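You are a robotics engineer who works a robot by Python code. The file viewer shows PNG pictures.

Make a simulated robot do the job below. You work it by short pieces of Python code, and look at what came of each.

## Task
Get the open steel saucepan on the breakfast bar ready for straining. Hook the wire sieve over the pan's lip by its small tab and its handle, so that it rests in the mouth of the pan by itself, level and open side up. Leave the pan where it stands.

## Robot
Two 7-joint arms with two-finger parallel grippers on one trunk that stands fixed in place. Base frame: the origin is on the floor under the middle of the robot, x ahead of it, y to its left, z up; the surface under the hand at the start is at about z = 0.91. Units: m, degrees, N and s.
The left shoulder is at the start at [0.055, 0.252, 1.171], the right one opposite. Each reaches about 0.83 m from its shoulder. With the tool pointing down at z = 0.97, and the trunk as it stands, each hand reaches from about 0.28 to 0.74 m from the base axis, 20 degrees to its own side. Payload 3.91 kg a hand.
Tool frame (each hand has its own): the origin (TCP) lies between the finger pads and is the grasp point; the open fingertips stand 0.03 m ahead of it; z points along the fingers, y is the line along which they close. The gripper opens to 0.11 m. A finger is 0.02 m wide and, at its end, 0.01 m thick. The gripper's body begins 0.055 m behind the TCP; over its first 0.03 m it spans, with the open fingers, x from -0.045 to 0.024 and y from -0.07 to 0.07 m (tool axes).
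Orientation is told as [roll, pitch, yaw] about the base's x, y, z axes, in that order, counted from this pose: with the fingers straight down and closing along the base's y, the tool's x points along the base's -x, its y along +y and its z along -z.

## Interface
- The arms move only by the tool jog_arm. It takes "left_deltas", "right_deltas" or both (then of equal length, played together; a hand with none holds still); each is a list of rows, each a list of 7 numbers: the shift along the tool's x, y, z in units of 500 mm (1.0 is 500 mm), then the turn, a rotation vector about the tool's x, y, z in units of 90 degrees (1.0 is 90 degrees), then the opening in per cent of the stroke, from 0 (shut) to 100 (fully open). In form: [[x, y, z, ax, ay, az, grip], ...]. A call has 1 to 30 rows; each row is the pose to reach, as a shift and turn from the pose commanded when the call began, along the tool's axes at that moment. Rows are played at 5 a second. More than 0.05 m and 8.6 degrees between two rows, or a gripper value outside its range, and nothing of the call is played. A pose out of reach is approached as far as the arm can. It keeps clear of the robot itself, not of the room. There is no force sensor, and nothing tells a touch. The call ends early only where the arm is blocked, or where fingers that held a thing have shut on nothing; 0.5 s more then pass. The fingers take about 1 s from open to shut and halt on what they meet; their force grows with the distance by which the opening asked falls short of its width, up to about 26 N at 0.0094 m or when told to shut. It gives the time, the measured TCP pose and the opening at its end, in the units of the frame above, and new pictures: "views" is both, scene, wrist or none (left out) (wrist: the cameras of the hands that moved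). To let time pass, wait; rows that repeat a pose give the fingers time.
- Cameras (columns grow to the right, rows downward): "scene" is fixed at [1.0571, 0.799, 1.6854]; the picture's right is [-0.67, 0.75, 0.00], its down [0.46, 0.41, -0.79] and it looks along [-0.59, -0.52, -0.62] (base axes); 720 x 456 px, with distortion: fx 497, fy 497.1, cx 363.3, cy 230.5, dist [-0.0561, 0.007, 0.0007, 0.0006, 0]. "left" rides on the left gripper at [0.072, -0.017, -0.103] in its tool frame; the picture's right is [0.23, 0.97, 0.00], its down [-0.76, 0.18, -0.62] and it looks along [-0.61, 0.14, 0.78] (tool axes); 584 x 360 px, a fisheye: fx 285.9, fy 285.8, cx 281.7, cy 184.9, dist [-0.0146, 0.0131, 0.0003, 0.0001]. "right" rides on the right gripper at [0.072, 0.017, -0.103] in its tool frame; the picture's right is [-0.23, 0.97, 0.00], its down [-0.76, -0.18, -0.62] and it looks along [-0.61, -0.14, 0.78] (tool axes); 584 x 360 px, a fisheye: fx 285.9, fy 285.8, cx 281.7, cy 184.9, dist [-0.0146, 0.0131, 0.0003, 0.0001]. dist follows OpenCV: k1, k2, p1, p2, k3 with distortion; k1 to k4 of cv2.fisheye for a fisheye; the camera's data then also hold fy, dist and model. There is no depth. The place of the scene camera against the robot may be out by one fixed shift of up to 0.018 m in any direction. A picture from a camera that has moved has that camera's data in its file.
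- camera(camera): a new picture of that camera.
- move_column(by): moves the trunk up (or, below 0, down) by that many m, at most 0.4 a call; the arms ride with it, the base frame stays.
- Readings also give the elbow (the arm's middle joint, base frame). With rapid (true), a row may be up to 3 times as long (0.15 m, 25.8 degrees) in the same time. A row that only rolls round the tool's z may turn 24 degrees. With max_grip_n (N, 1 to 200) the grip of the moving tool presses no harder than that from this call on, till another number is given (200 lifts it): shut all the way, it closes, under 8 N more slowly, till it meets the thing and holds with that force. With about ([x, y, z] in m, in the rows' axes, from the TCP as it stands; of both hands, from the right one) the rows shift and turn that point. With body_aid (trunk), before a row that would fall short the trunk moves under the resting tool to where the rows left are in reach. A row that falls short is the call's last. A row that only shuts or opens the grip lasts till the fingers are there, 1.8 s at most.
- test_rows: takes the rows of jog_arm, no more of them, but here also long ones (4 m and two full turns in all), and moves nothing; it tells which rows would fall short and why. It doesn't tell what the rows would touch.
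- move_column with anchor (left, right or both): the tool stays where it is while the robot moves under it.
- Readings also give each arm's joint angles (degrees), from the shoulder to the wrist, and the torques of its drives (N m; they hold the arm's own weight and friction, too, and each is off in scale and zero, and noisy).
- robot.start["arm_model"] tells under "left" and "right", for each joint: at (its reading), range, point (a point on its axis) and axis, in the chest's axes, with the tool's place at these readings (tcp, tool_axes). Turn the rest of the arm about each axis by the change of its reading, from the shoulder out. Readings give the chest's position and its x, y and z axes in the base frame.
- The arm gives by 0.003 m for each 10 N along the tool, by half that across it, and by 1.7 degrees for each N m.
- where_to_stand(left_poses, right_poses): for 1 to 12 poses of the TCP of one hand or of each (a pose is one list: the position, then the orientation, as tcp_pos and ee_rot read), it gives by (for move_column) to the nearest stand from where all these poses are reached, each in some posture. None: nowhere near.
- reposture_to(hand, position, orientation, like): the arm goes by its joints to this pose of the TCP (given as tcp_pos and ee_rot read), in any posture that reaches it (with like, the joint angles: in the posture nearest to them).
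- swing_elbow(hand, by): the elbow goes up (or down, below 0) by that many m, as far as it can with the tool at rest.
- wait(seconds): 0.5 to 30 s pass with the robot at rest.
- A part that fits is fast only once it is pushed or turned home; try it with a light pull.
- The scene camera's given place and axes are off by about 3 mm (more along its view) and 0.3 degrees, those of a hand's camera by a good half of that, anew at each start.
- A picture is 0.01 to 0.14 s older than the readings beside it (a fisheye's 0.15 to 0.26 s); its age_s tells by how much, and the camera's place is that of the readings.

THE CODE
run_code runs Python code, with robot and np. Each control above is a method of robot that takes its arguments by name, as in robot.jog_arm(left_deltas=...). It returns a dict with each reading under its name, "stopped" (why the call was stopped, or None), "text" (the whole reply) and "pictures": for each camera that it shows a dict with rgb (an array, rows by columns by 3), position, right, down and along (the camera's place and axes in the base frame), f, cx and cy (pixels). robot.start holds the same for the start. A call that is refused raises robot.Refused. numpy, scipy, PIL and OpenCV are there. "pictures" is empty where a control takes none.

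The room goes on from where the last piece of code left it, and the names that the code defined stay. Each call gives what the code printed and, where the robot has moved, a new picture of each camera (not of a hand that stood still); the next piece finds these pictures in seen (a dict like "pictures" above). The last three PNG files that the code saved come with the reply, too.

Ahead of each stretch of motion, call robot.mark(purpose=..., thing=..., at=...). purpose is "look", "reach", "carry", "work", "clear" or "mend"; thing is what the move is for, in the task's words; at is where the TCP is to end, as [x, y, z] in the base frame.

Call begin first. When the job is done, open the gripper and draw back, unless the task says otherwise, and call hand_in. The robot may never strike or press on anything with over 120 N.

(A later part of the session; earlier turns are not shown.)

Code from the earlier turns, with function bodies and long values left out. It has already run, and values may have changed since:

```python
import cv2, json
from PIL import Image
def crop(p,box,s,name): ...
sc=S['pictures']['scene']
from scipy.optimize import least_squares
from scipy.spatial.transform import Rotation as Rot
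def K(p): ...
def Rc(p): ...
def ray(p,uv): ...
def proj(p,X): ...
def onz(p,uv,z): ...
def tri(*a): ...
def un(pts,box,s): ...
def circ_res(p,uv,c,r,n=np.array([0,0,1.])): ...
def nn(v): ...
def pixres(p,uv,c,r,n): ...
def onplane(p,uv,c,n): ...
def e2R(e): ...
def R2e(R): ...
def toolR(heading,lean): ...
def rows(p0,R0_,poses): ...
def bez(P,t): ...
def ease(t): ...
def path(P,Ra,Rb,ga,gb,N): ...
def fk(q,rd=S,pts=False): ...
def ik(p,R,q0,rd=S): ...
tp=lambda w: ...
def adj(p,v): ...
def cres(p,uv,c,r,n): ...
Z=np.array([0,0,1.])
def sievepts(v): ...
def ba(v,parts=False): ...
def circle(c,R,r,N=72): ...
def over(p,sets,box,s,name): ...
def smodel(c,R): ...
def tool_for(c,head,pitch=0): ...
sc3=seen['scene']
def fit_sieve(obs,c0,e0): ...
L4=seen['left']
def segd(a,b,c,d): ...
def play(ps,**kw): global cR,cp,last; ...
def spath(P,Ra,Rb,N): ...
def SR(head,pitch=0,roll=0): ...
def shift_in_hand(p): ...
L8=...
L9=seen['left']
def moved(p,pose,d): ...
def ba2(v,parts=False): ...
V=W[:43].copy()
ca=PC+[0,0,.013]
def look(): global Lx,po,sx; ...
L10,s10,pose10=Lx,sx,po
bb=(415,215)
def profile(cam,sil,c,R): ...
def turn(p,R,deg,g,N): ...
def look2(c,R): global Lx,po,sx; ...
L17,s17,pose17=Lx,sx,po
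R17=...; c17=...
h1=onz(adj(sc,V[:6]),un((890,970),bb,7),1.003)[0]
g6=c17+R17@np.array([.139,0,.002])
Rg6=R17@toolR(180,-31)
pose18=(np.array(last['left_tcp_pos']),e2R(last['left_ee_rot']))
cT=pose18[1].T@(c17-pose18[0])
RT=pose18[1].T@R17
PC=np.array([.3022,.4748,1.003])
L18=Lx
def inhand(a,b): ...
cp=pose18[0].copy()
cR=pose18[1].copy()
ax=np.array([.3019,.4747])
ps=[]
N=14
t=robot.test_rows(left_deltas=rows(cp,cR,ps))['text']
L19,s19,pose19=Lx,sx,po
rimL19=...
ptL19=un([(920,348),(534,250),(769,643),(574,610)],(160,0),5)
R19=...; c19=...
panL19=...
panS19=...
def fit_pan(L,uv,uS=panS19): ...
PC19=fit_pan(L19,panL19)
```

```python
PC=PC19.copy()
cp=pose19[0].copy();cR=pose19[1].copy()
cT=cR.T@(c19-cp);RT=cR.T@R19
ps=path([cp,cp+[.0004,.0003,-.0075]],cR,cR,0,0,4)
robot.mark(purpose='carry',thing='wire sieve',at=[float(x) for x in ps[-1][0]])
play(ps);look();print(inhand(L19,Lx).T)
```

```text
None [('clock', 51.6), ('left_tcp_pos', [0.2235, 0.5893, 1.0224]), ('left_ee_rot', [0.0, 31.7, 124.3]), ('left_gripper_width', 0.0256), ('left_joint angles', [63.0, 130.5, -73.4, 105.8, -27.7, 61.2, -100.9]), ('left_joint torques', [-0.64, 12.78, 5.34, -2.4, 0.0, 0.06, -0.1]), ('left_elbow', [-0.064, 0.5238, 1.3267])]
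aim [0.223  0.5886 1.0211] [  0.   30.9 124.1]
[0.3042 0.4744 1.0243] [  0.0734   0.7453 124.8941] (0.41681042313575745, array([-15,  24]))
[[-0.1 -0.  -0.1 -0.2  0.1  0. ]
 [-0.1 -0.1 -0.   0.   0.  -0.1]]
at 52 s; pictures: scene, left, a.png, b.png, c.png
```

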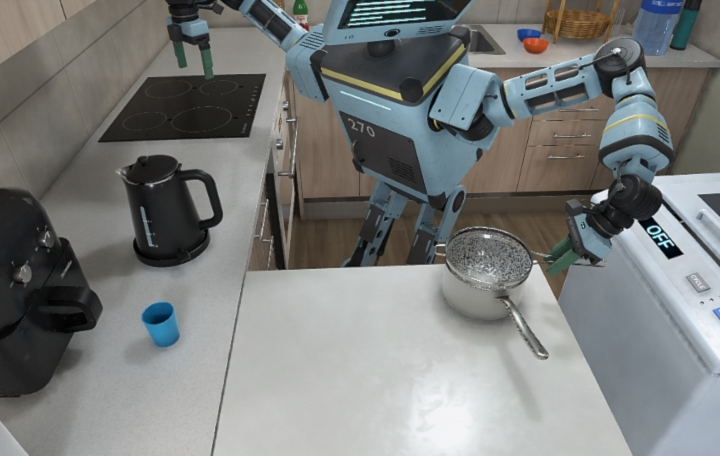

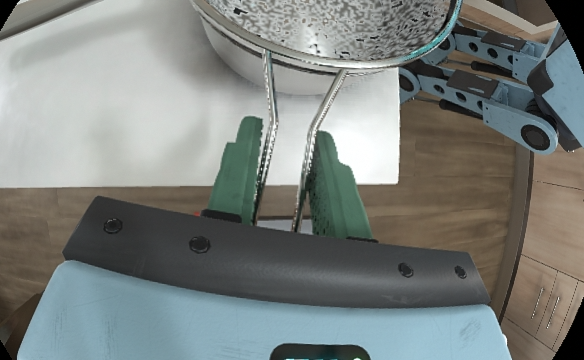

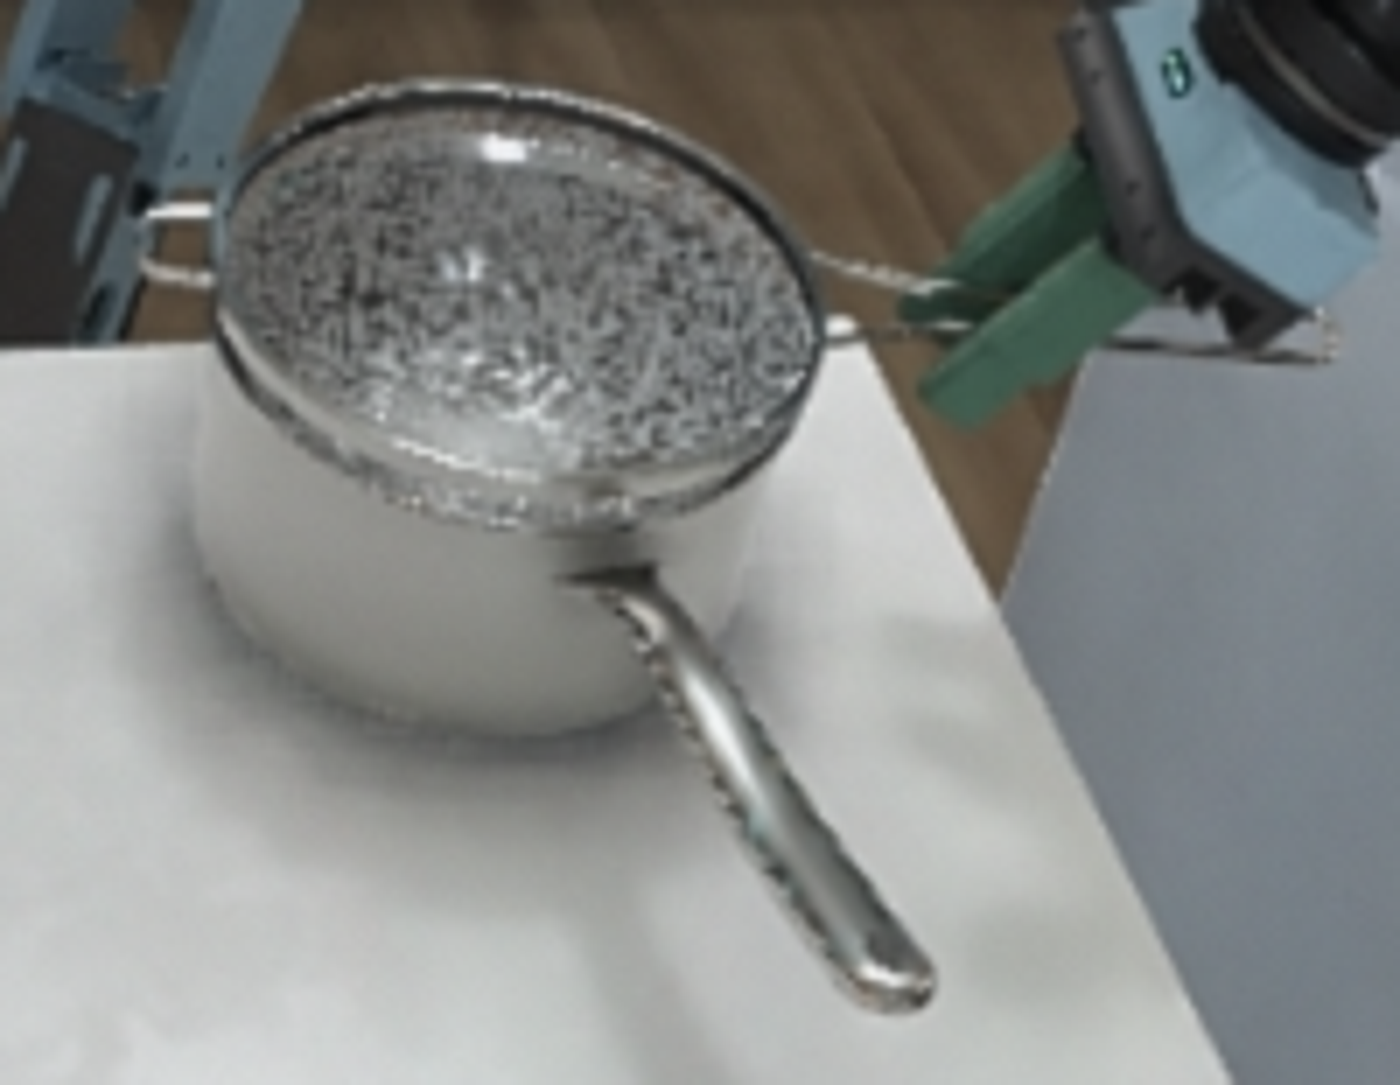

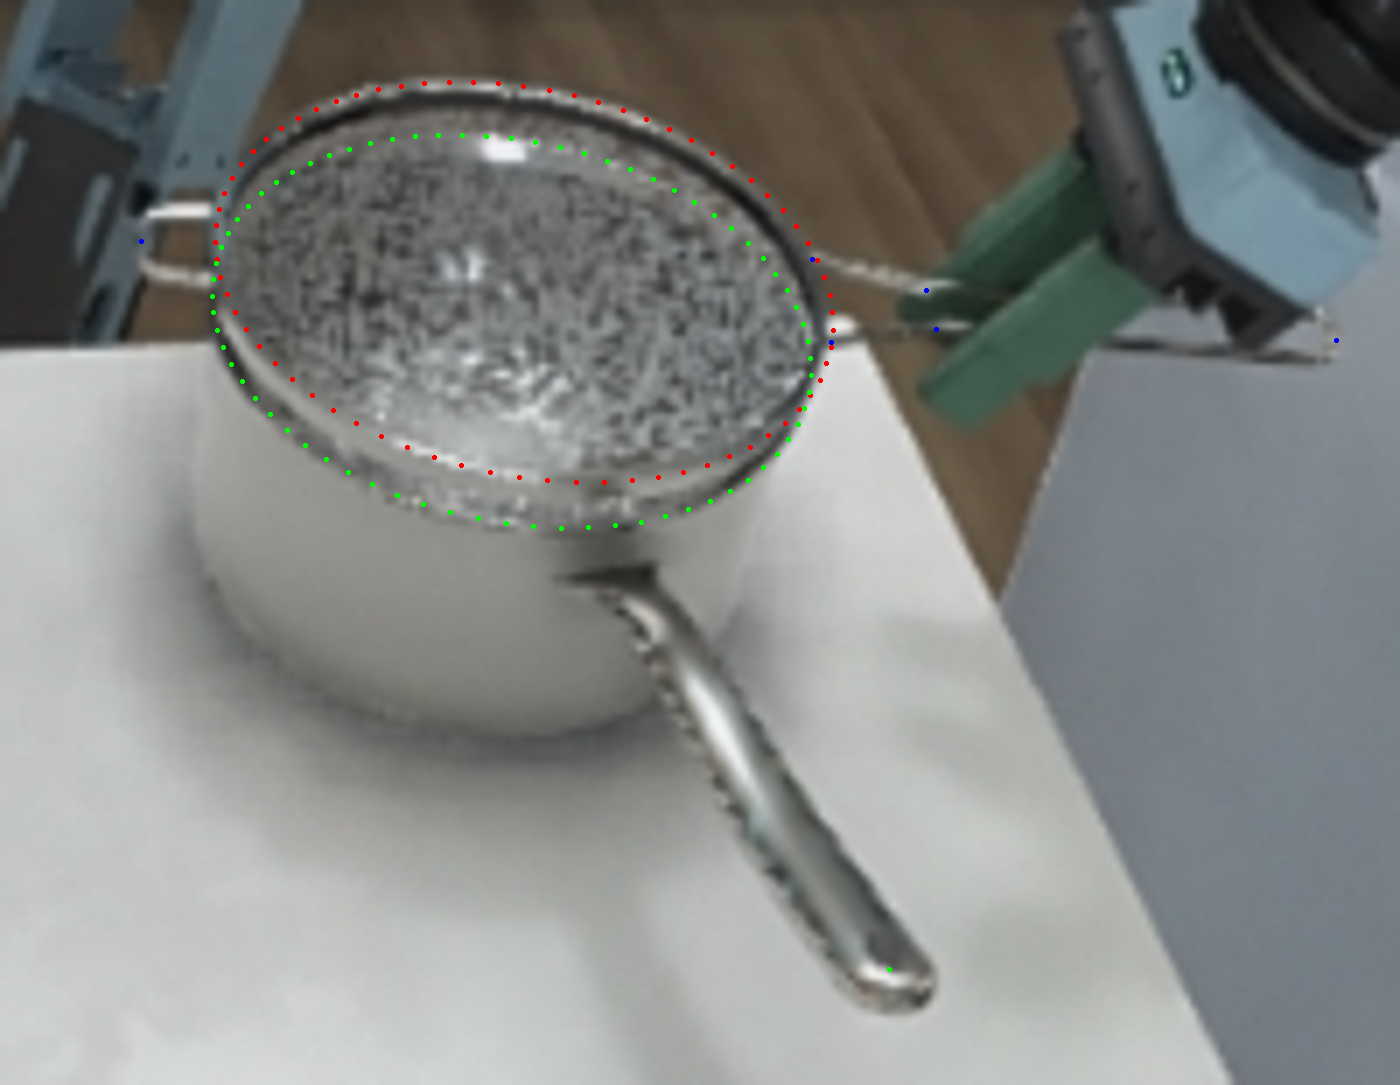

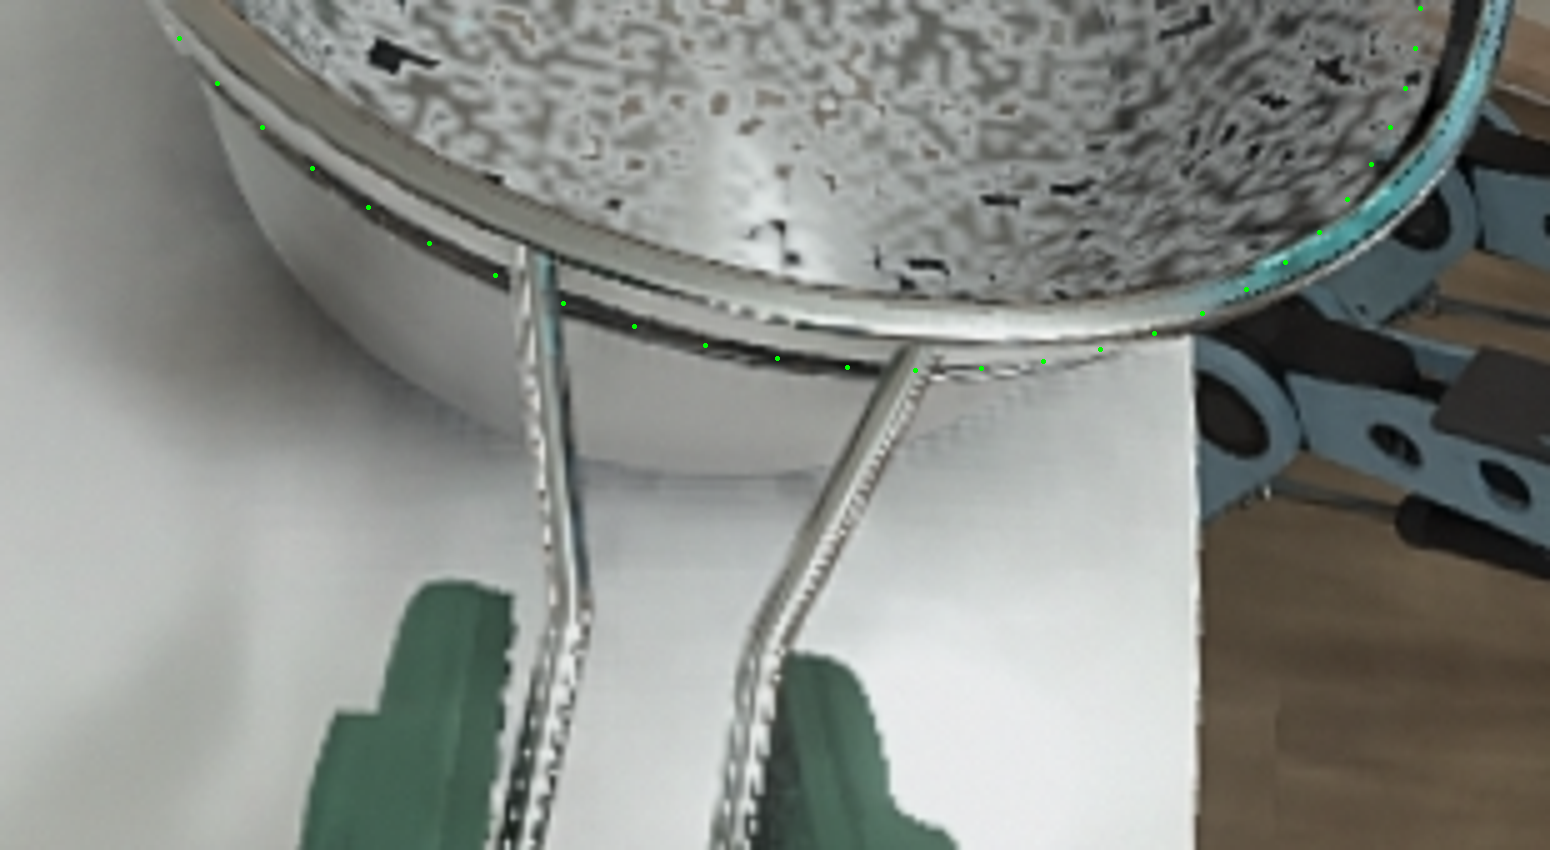

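```python
L20,s20,pose20=Lx,sx,po
c20=po[0]+po[1]@cT;R20=po[1]@RT
robot.mark(purpose='clear',thing='wire sieve',at=[float(x) for x in cp])
play([(cp,cR,45)])
look2(c20,R20)
```

```text
None [('clock', 52.4), ('left_tcp_pos', [0.2242, 0.588, 1.021]), ('left_ee_rot', [-0.1, 30.9, 124.1]), ('left_gripper_width', 0.0496), ('left_joint angles', [62.7, 130.6, -73.2, 106.1, -28.2, 60.7, -100.7]), ('left_joint torques', [-1.04, 14.1, 6.26, -2.17, 0.38, 0.06, 0.02]), ('left_elbow', [-0.0613, 0.5245, 1.3284])]
aim [0.223  0.5886 1.0211] [  0.   30.9 124.1]
at 52 s; pictures: scene, left, a.png, b.png, c.png
```

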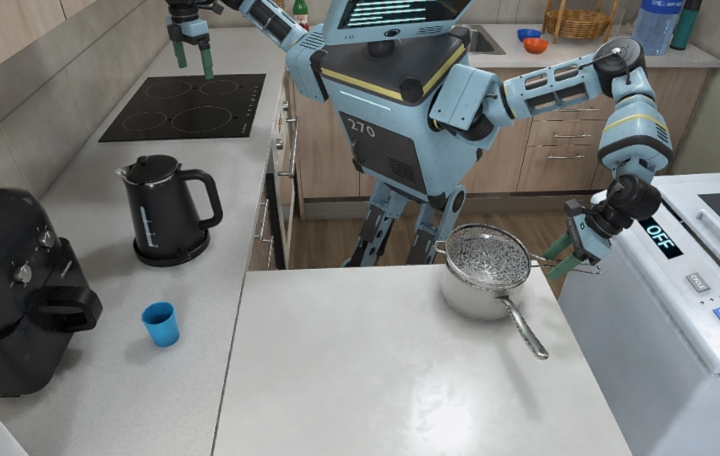

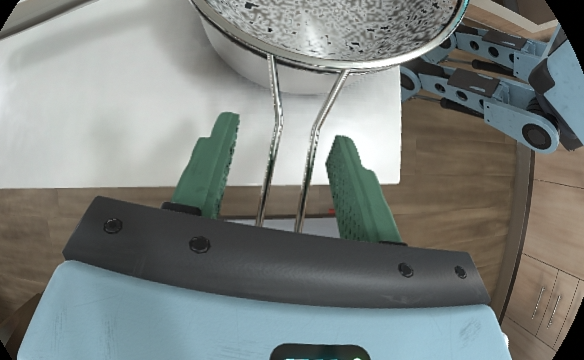

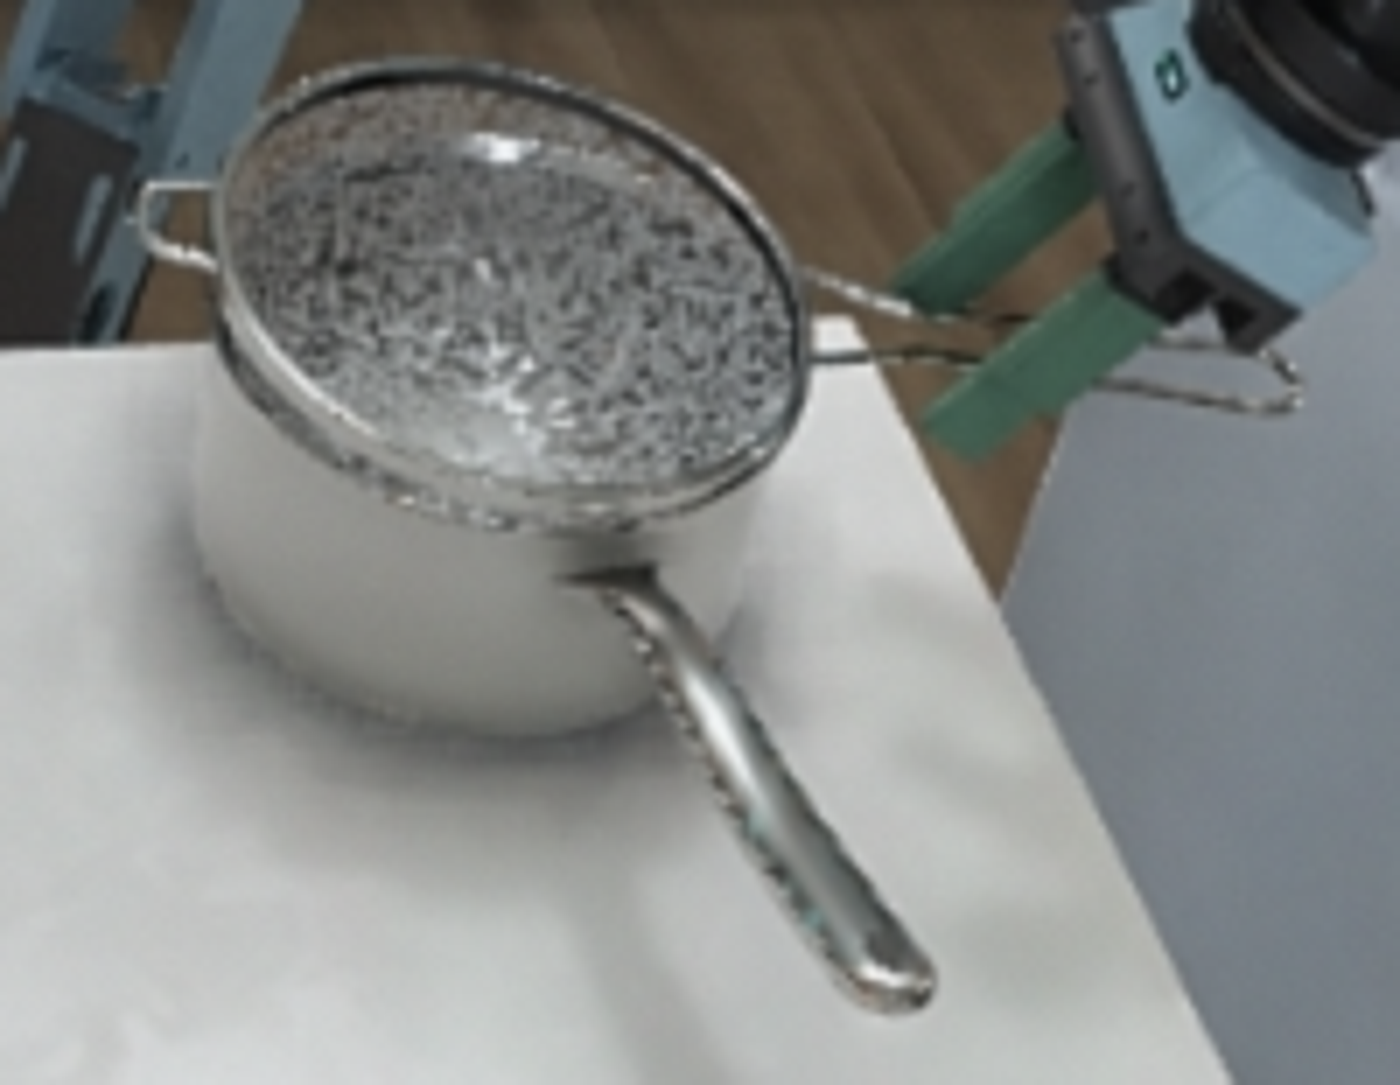

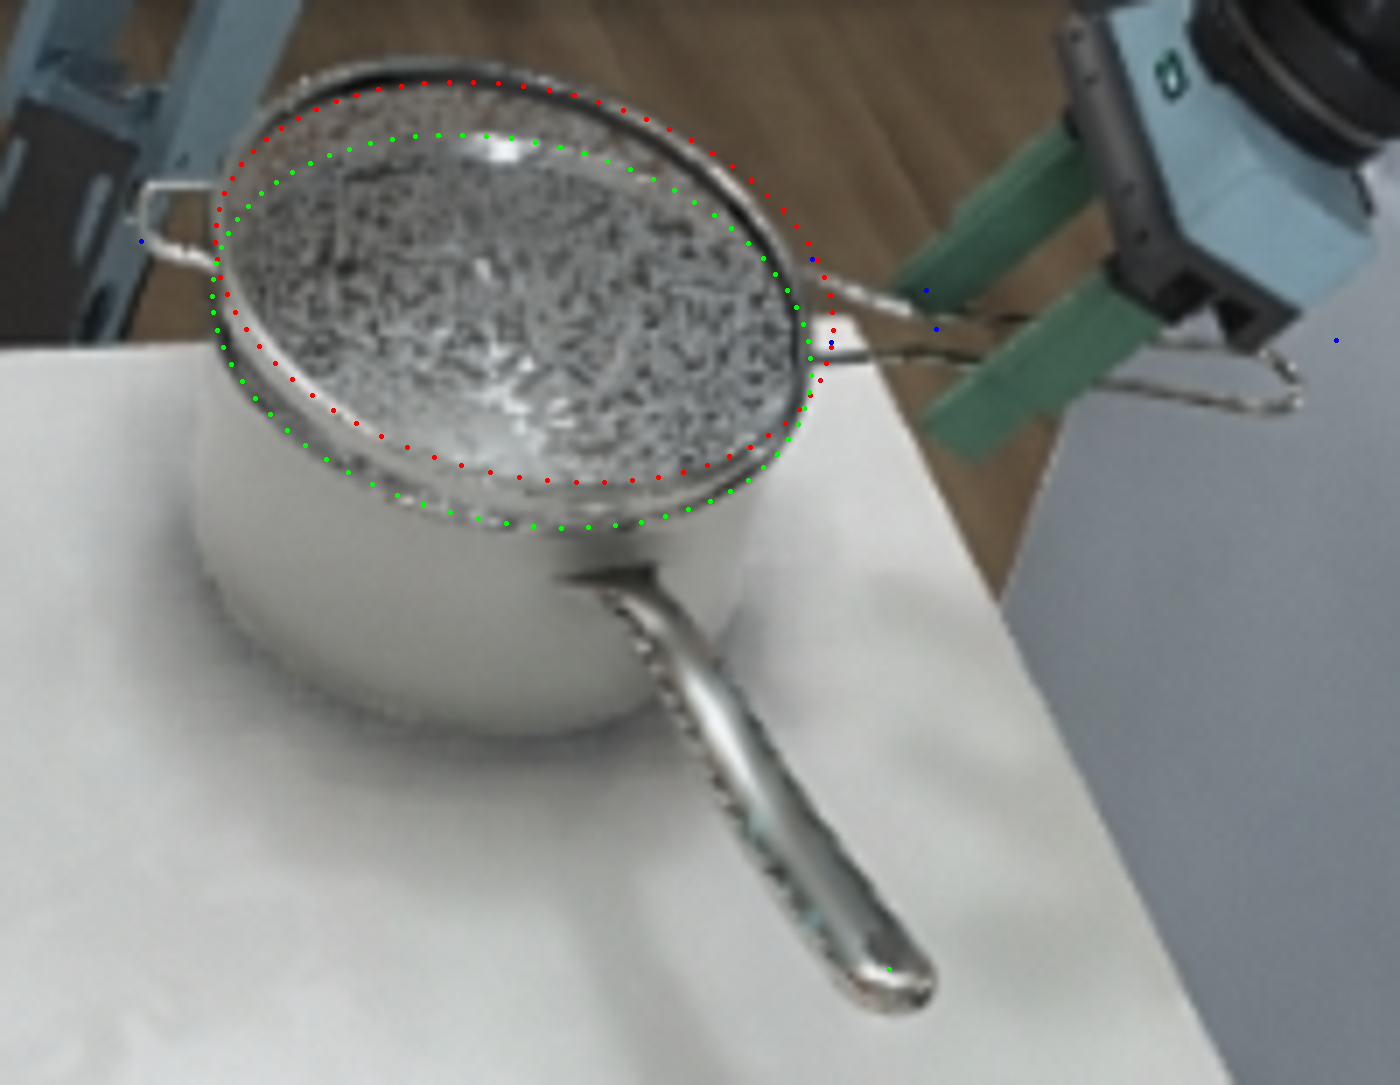

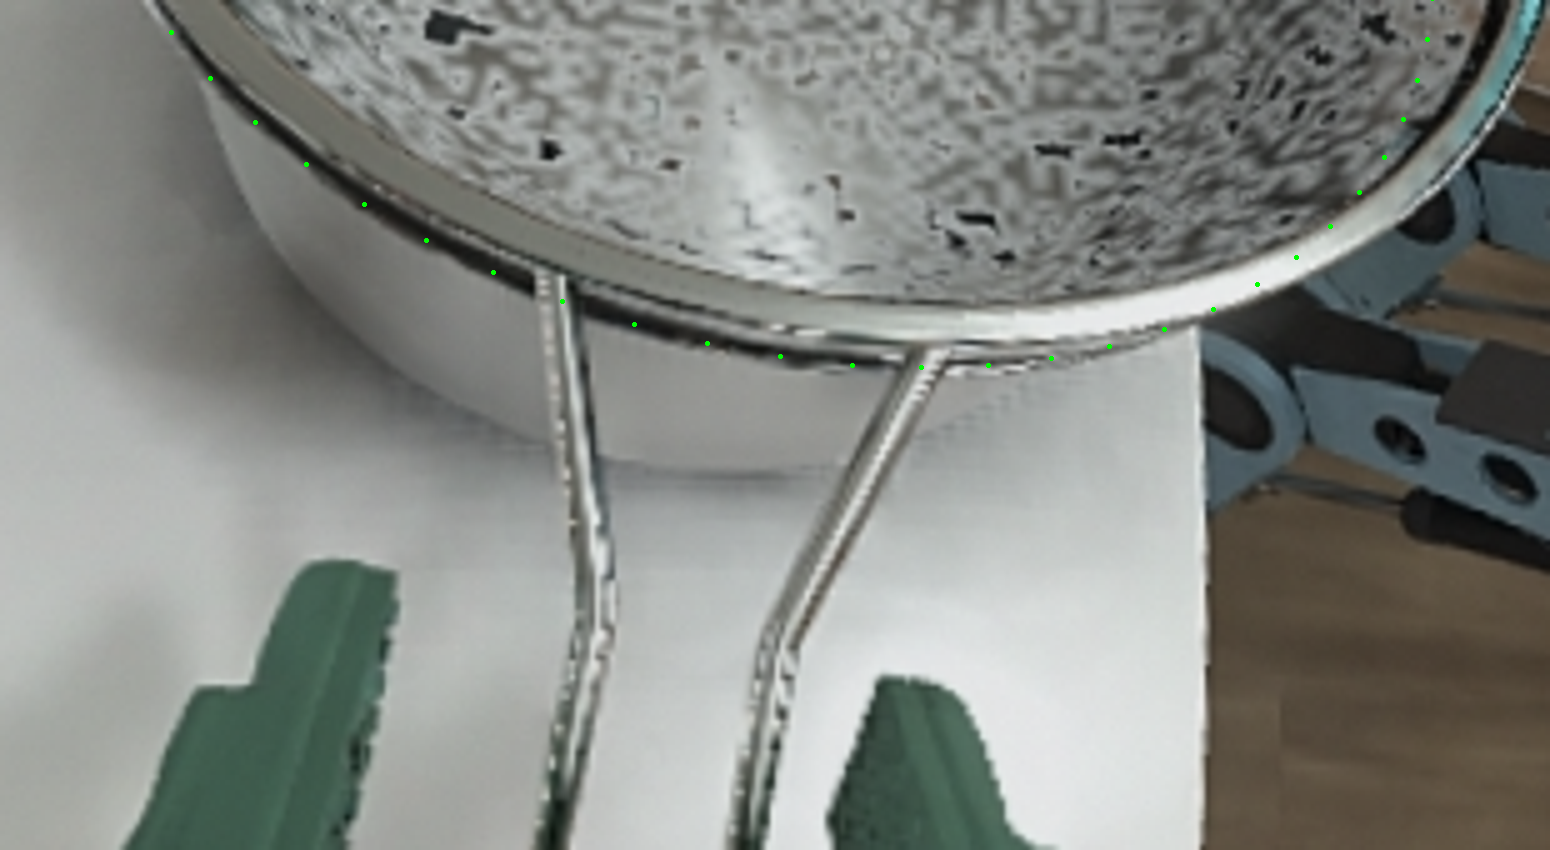

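```python
L21,s21,pose21=Lx,sx,po
c21,R21=fit_sieve([(adj(s21,V[:6]),'rim',un([(211,225),(232,148),(292,88),(360,62),(440,57),(540,72),(640,113),(730,181),(790,262),(815,350),(790,425),(725,473),(640,492),(550,489),(450,464),(360,422),(285,362),(230,293)],bb,7),1),
 (adj(s21,V[:6]),[0,1,2,3,4,5],un([(797,269),(813,358),(903,309),(912,352),(1294,385),(142,215)],bb,7),.7),
 (adj(L21,V[6:12]),'rim',un([(163,3),(240,88),(360,185),(500,261),(650,312),(800,339),(980,346),(1150,325),(1320,262),(1460,160),(1545,30)],(160,0),5),1.5),
 (adj(L21,V[6:12]),[0,1,2,3],un([(932,350),(553,275),(780,640),(600,608)],(160,0),5),1.5)],ca,[3,5,125])
PC21=fit_pan(L21,un([(142,5),(205,85),(300,168),(400,233),(500,283),(620,328),(720,354),(820,370),(960,377),(1050,365),(1130,346)],(160,0),5))
print('offset',SR(125).T@(c21-PC21),'tilt',np.degrees(np.arccos(R21[2,2])))
PC20=fit_pan(L20,un([(150,3),(215,88),(300,166),(400,232),(500,286),(620,330),(720,357),(820,373),(960,380),(1050,368),(1110,354)],(160,0),5))
print('before',SR(125).T@(c20-PC20),np.degrees(SR(125).T@Rot.from_matrix(R21@R20.T).as_rotvec()))
crop(L8,(340,80,510,260),7,'a.png')
crop(sc3,(295,262,405,362),11,'b.png')
```

```text
sieve [0.3039 0.4728 1.0246] [  4.2944   7.0227 126.3748] [ 1.   0.3  0.5  0.6  0.3  0.3  0.  -0.6 -1.  -0.5 -0.2 -0.4 -0.8 -0.8
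 -0.6 -0.2  0.1  1.   0.1  0.5  0.5  0.6  0.7  0.4  0.9  0.3 -0.1  0.5
  0.3 -0.5 -0.5 -0.1  0.9  1.4  1.3  0.7  0.  -0.3 -0.7 -0.   0.8  0.
 -0.2  0.6  0.2  0.2  0.2  0.4  0.3]
pan [0.3031 0.474  1.0035] [ 0.4  0.3  0.  -0.1 -0.1  0.   0.1  0.2  0.4  0.1 -0.1  0.2  0.8  0.7
  0.6  0.4  0.3 -0.2 -0.8 -0.8  1.2  0.7  0.5  0.7]
offset [-0.0014 -0.      0.0211] tilt 8.225976289092854
pan [0.3028 0.4737 1.0032] [ 0.3  0.2  0.1 -0.2  0.1 -0.   0.1  0.1  0.4  0.1 -0.1  0.2  0.7  0.6
  0.6  0.5  0.4 -0.2 -0.7 -0.7  1.2  0.7  0.5  0.7]
before [-0.0003 -0.0015  0.0211] [4.1437 6.3208 1.1925]
at 52 s; pictures: a.png, b.png
```

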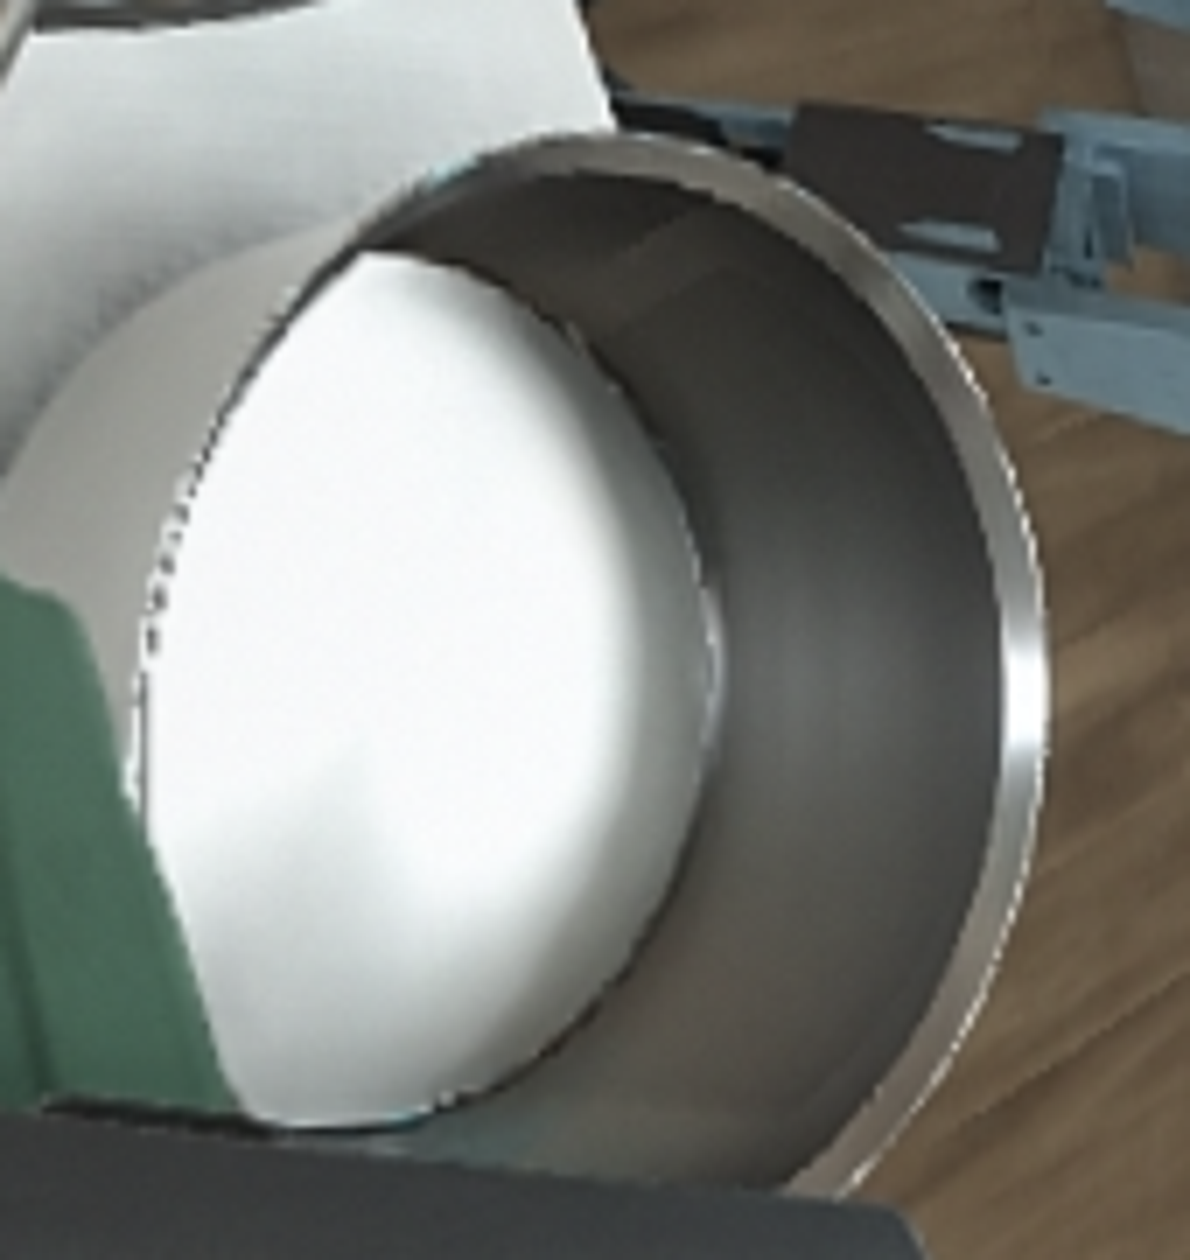

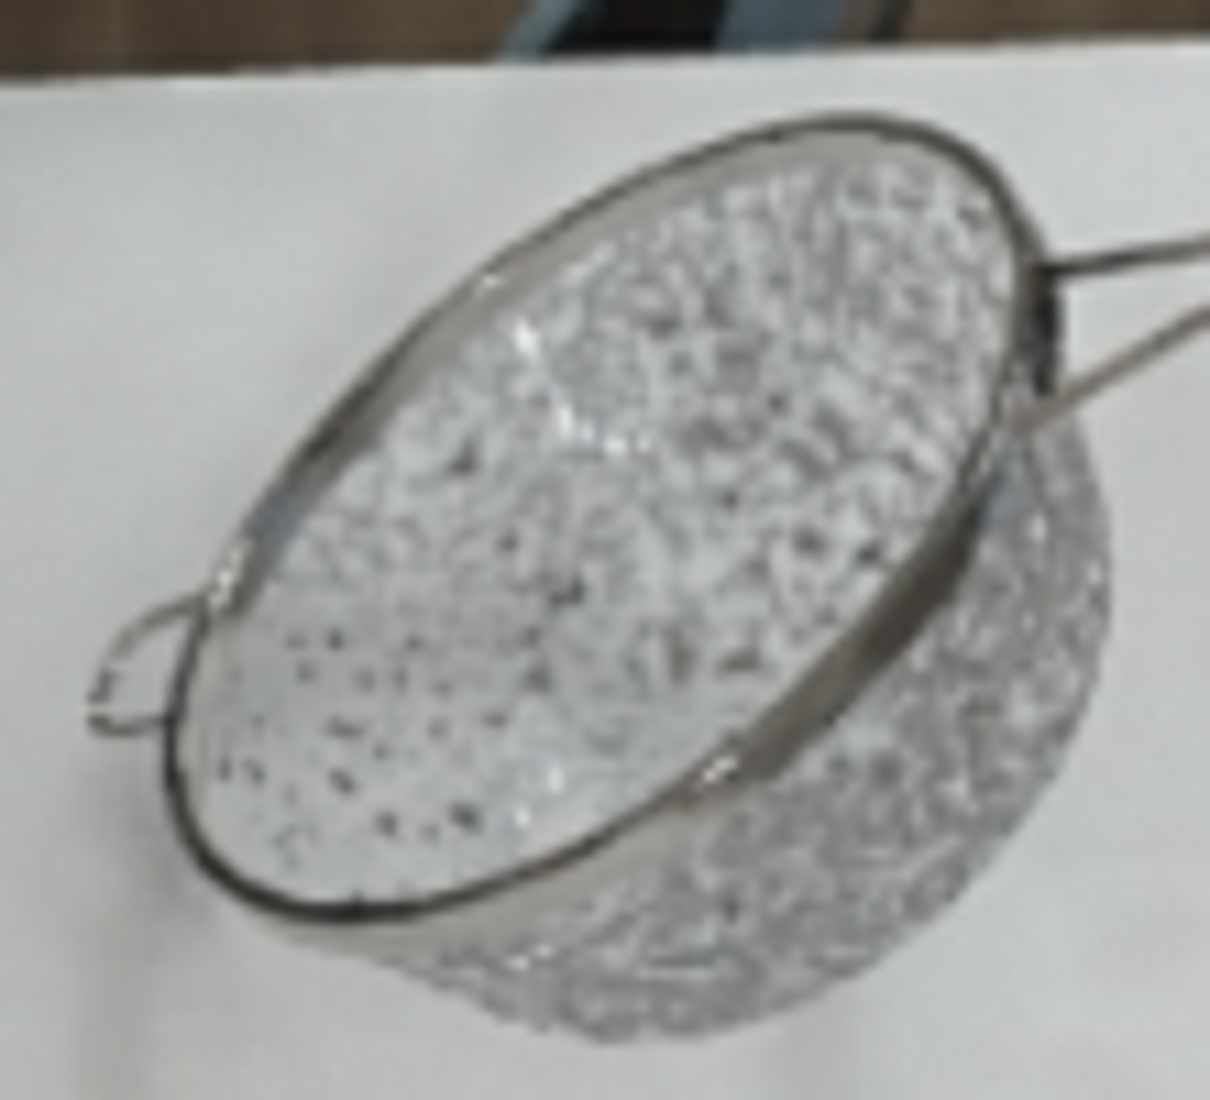

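```python
P0=np.array([.3025,.4692,0]);u0=SR(57.3)[:,0];v0_=SR(57.3)[:,1]
def ortho(cam,z,sr=(.07,.27),tr=(-.04,.04),k=7000):
    s=np.arange(sr[0],sr[1],1/k);t=np.arange(tr[0],tr[1],1/k);Sg,Tg=np.meshgrid(s,t)
    X=P0+Sg.reshape(-1,1)*u0+Tg.reshape(-1,1)*v0_+[0,0,z]
    uv=proj(cam,X).reshape(*Sg.shape,2).astype(np.float32)
    im=cv2.remap(cam['rgb'],uv[...,0],uv[...,1],cv2.INTER_CUBIC).copy()
    for tt in (-.02,-.01,0,.01,.02): im[int((tt-tr[0])*k),::6]=(255,0,0) if tt==0 else (0,0,255)
    for ss in (.1,.125,.15,.175,.2,.225,.25): im[::6,int((ss-sr[0])*k)]=(0,0,255)
    d=cam['position']-P0;print('lateral/height',d@v0_/(d[2]-z),'along',d@u0)
    return im
Image.fromarray(np.vstack([ortho(adj(sc,V[:6]),1.003),ortho(adj(L9,V[6:12]),1.003)])).save('a.png')
Image.fromarray(np.vstack([ortho(adj(L10,V[6:12]),1.003),ortho(adj(L4,V[6:12]),1.003)])).save('b.png')
```

```text
lateral/height -0.6694635583584209 along 0.680595316491967
lateral/height 0.40694053862321583 along 0.0954858451396703
lateral/height 0.678298796704359 along 0.10039749431485533
lateral/height -2.1954054088452044 along 0.2103724967992525
at 52 s; pictures: a.png, b.png
```

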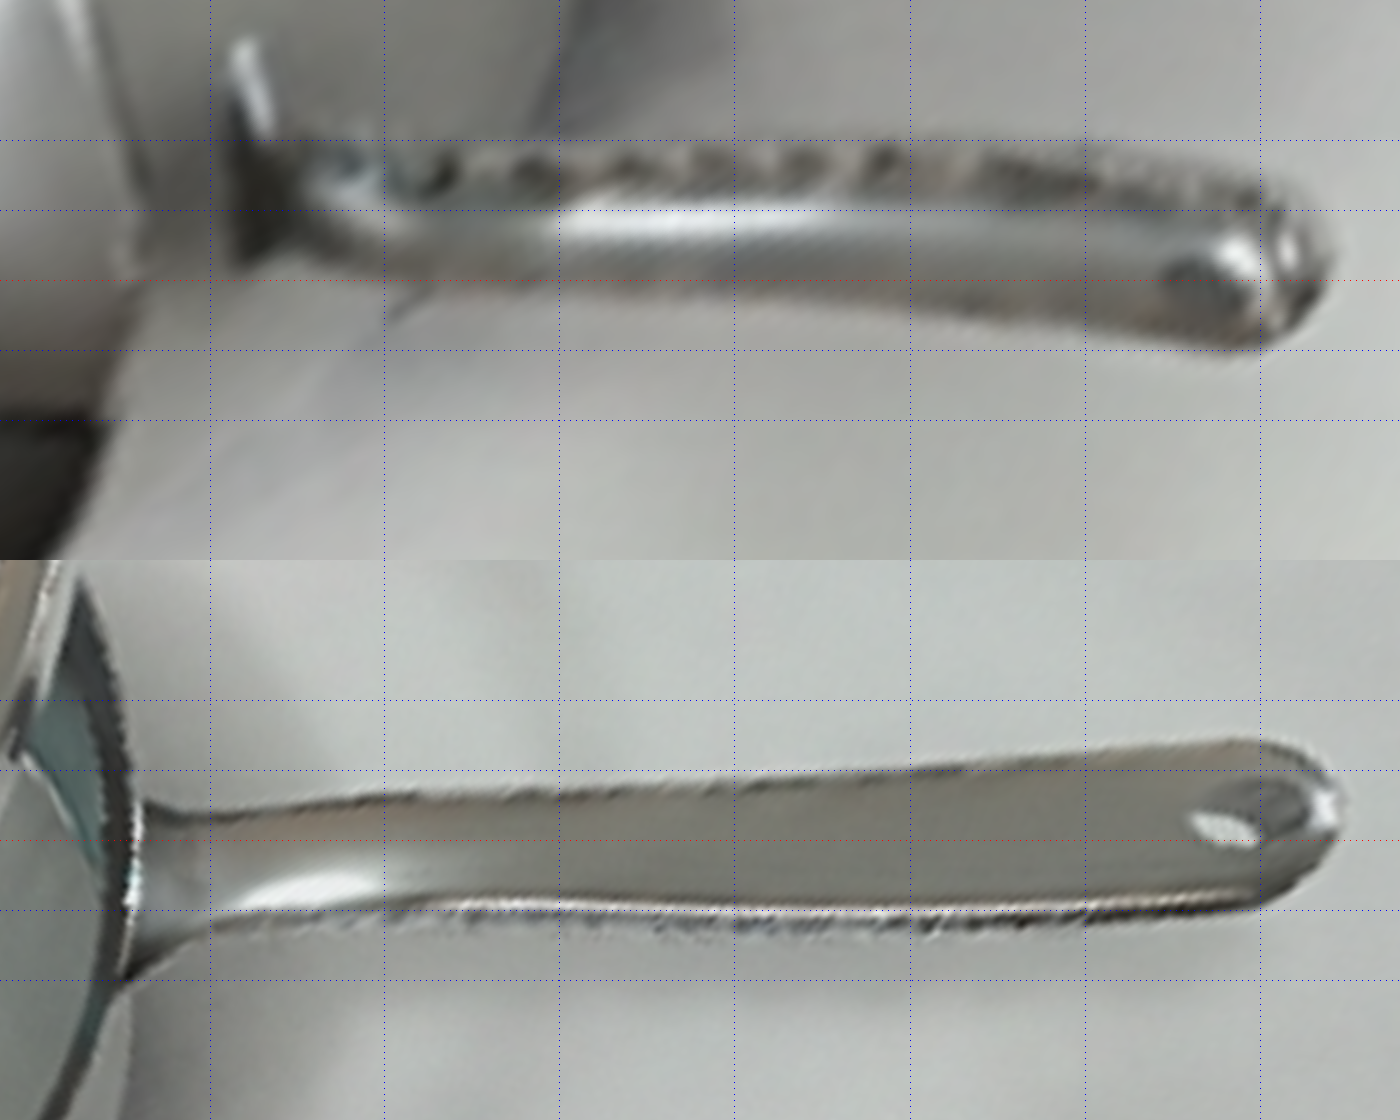

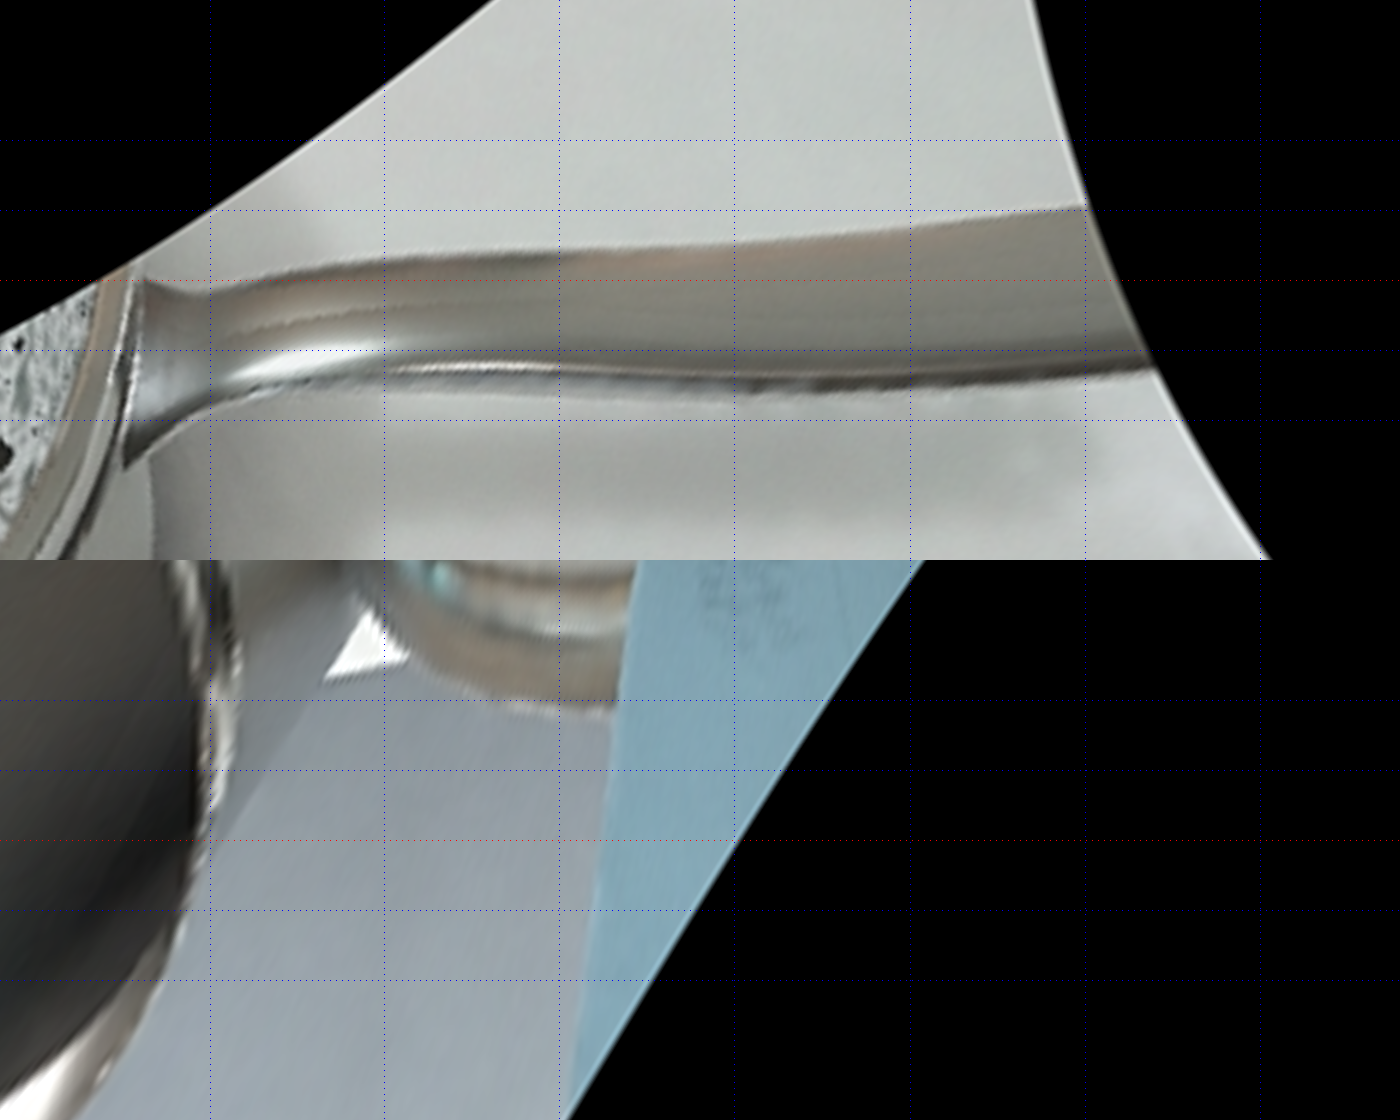

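```python
cp=pose21[0].copy();cR=pose21[1].copy()
g7=c21+R21@np.array([.140,0,.003]);Rg7=R21@toolR(180,-31)
psg=path([cp,g7],cR,Rg7,45,38,3)
def swing(cT,RT):
    ax=PC21[:2];e=Rot.from_matrix(R21).as_euler('xyz',degrees=True);ps=[];N=22
    for t in np.arange(1,N+1)/N:
        a=ease(min(1,t/.25));b=ease(np.clip((t-.1)/.78,0,1));e_=ease(np.clip((t-.8)/.2,0,1))
        c_=np.r_[c21[:2]+(ax-c21[:2])*a,c21[2]+.022*ease(min(1,t/.22))-.016*e_]
        R=SR(e[2]+(52.3-e[2])*b,e[1]*(1-a),e[0]*(1-a))@RT.T
        ps.append((c_-R@cT,R,0))
    return ps
pss=swing(Rg7.T@(c21-g7),Rg7.T@R21);pe,Re,_=pss[-1]
print(pe,robot.test_rows(left_deltas=rows(cp,cR,psg+pss+[(pe-[0,0,.02],Re,0),(pe-Re[:,2]*.06+[0,0,.08],Re,60)]))['text'])
print(ik(pe,Re,last['left_joint angles'],last))
```

```text
[0.3887 0.5848 1.0336] every row is in reach
(array([ -15.,  115.,   12.,   67.,  -42.,   99., -146.]), np.float64(0.0))
at 52 s; pictures: scene
```

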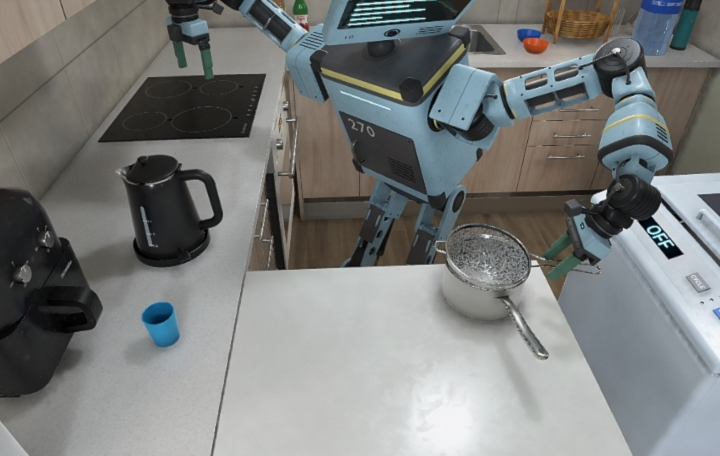

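```python
robot.mark(purpose='mend',thing='wire sieve handle',at=[float(x) for x in g7])
play(psg)
play([(cp,cR,0)]*3,views='wrist')
L22=last['pictures']['left']
if .023<last['left_gripper_width']<.028:
    cp=np.array(last['left_tcp_pos']);cR=e2R(last['left_ee_rot'])
    cT=cR.T@(c21-cp);RT=cR.T@R21
    ps=swing(cT,RT)
    robot.mark(purpose='mend',thing='wire sieve',at=[float(x) for x in ps[-1][0]])
    play(ps);look()
    Image.fromarray(Lx['rgb']).resize((1460,900),Image.BICUBIC).save('a.png')
```

```text
None [('clock', 53.8), ('left_tcp_pos', [0.2209, 0.5857, 1.0118]), ('left_ee_rot', [5.3, 37.9, 129.1]), ('left_gripper_width', 0.0403), ('left_joint angles', [65.6, 127.6, -77.7, 102.4, -23.0, 65.1, -102.5]), ('left_joint torques', [-0.96, 14.02, 6.1, -2.46, 0.53, 0.3, -0.02]), ('left_elbow', [-0.0606, 0.5365, 1.31])]
aim [0.2215 0.5851 1.0105] [  5.4057  37.9183 129.1769]
None [('clock', 55.0), ('left_tcp_pos', [0.2208, 0.5859, 1.012]), ('left_ee_rot', [5.3, 37.9, 129.1]), ('left_gripper_width', 0.0256), ('left_joint angles', [65.5, 127.6, -77.7, 102.4, -23.0, 65.1, -102.5]), ('left_joint torques', [-0.68, 13.33, 5.96, -2.22, 0.46, 0.23, 0.01]), ('left_elbow', [-0.0606, 0.5365, 1.31])]
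aim [0.2215 0.5851 1.0105] [  5.4057  37.9183 129.1769]
None [('clock', 60.3), ('left_tcp_pos', [0.3892, 0.5856, 1.0349]), ('left_ee_rot', [-0.1, 31.3, 52.4]), ('left_gripper_width', 0.0256), ('left_joint angles', [-14.7, 118.0, 7.7, 65.4, -37.6, 98.1, -148.3]), ('left_joint torques', [12.39, 14.05, 4.97, -3.16, 0.1, 0.62, -0.1]), ('left_elbow', [0.1757, 0.5436, 1.277])]
aim [0.389  0.5855 1.0353] [-0.0937 30.976  52.2315]
[0.3036 0.4738 1.0311] [-0.005   0.324  52.4717] (0.28232985734939575, array([24, 26]))
at 60 s; pictures: scene, left, b.png, c.png, a.png
```

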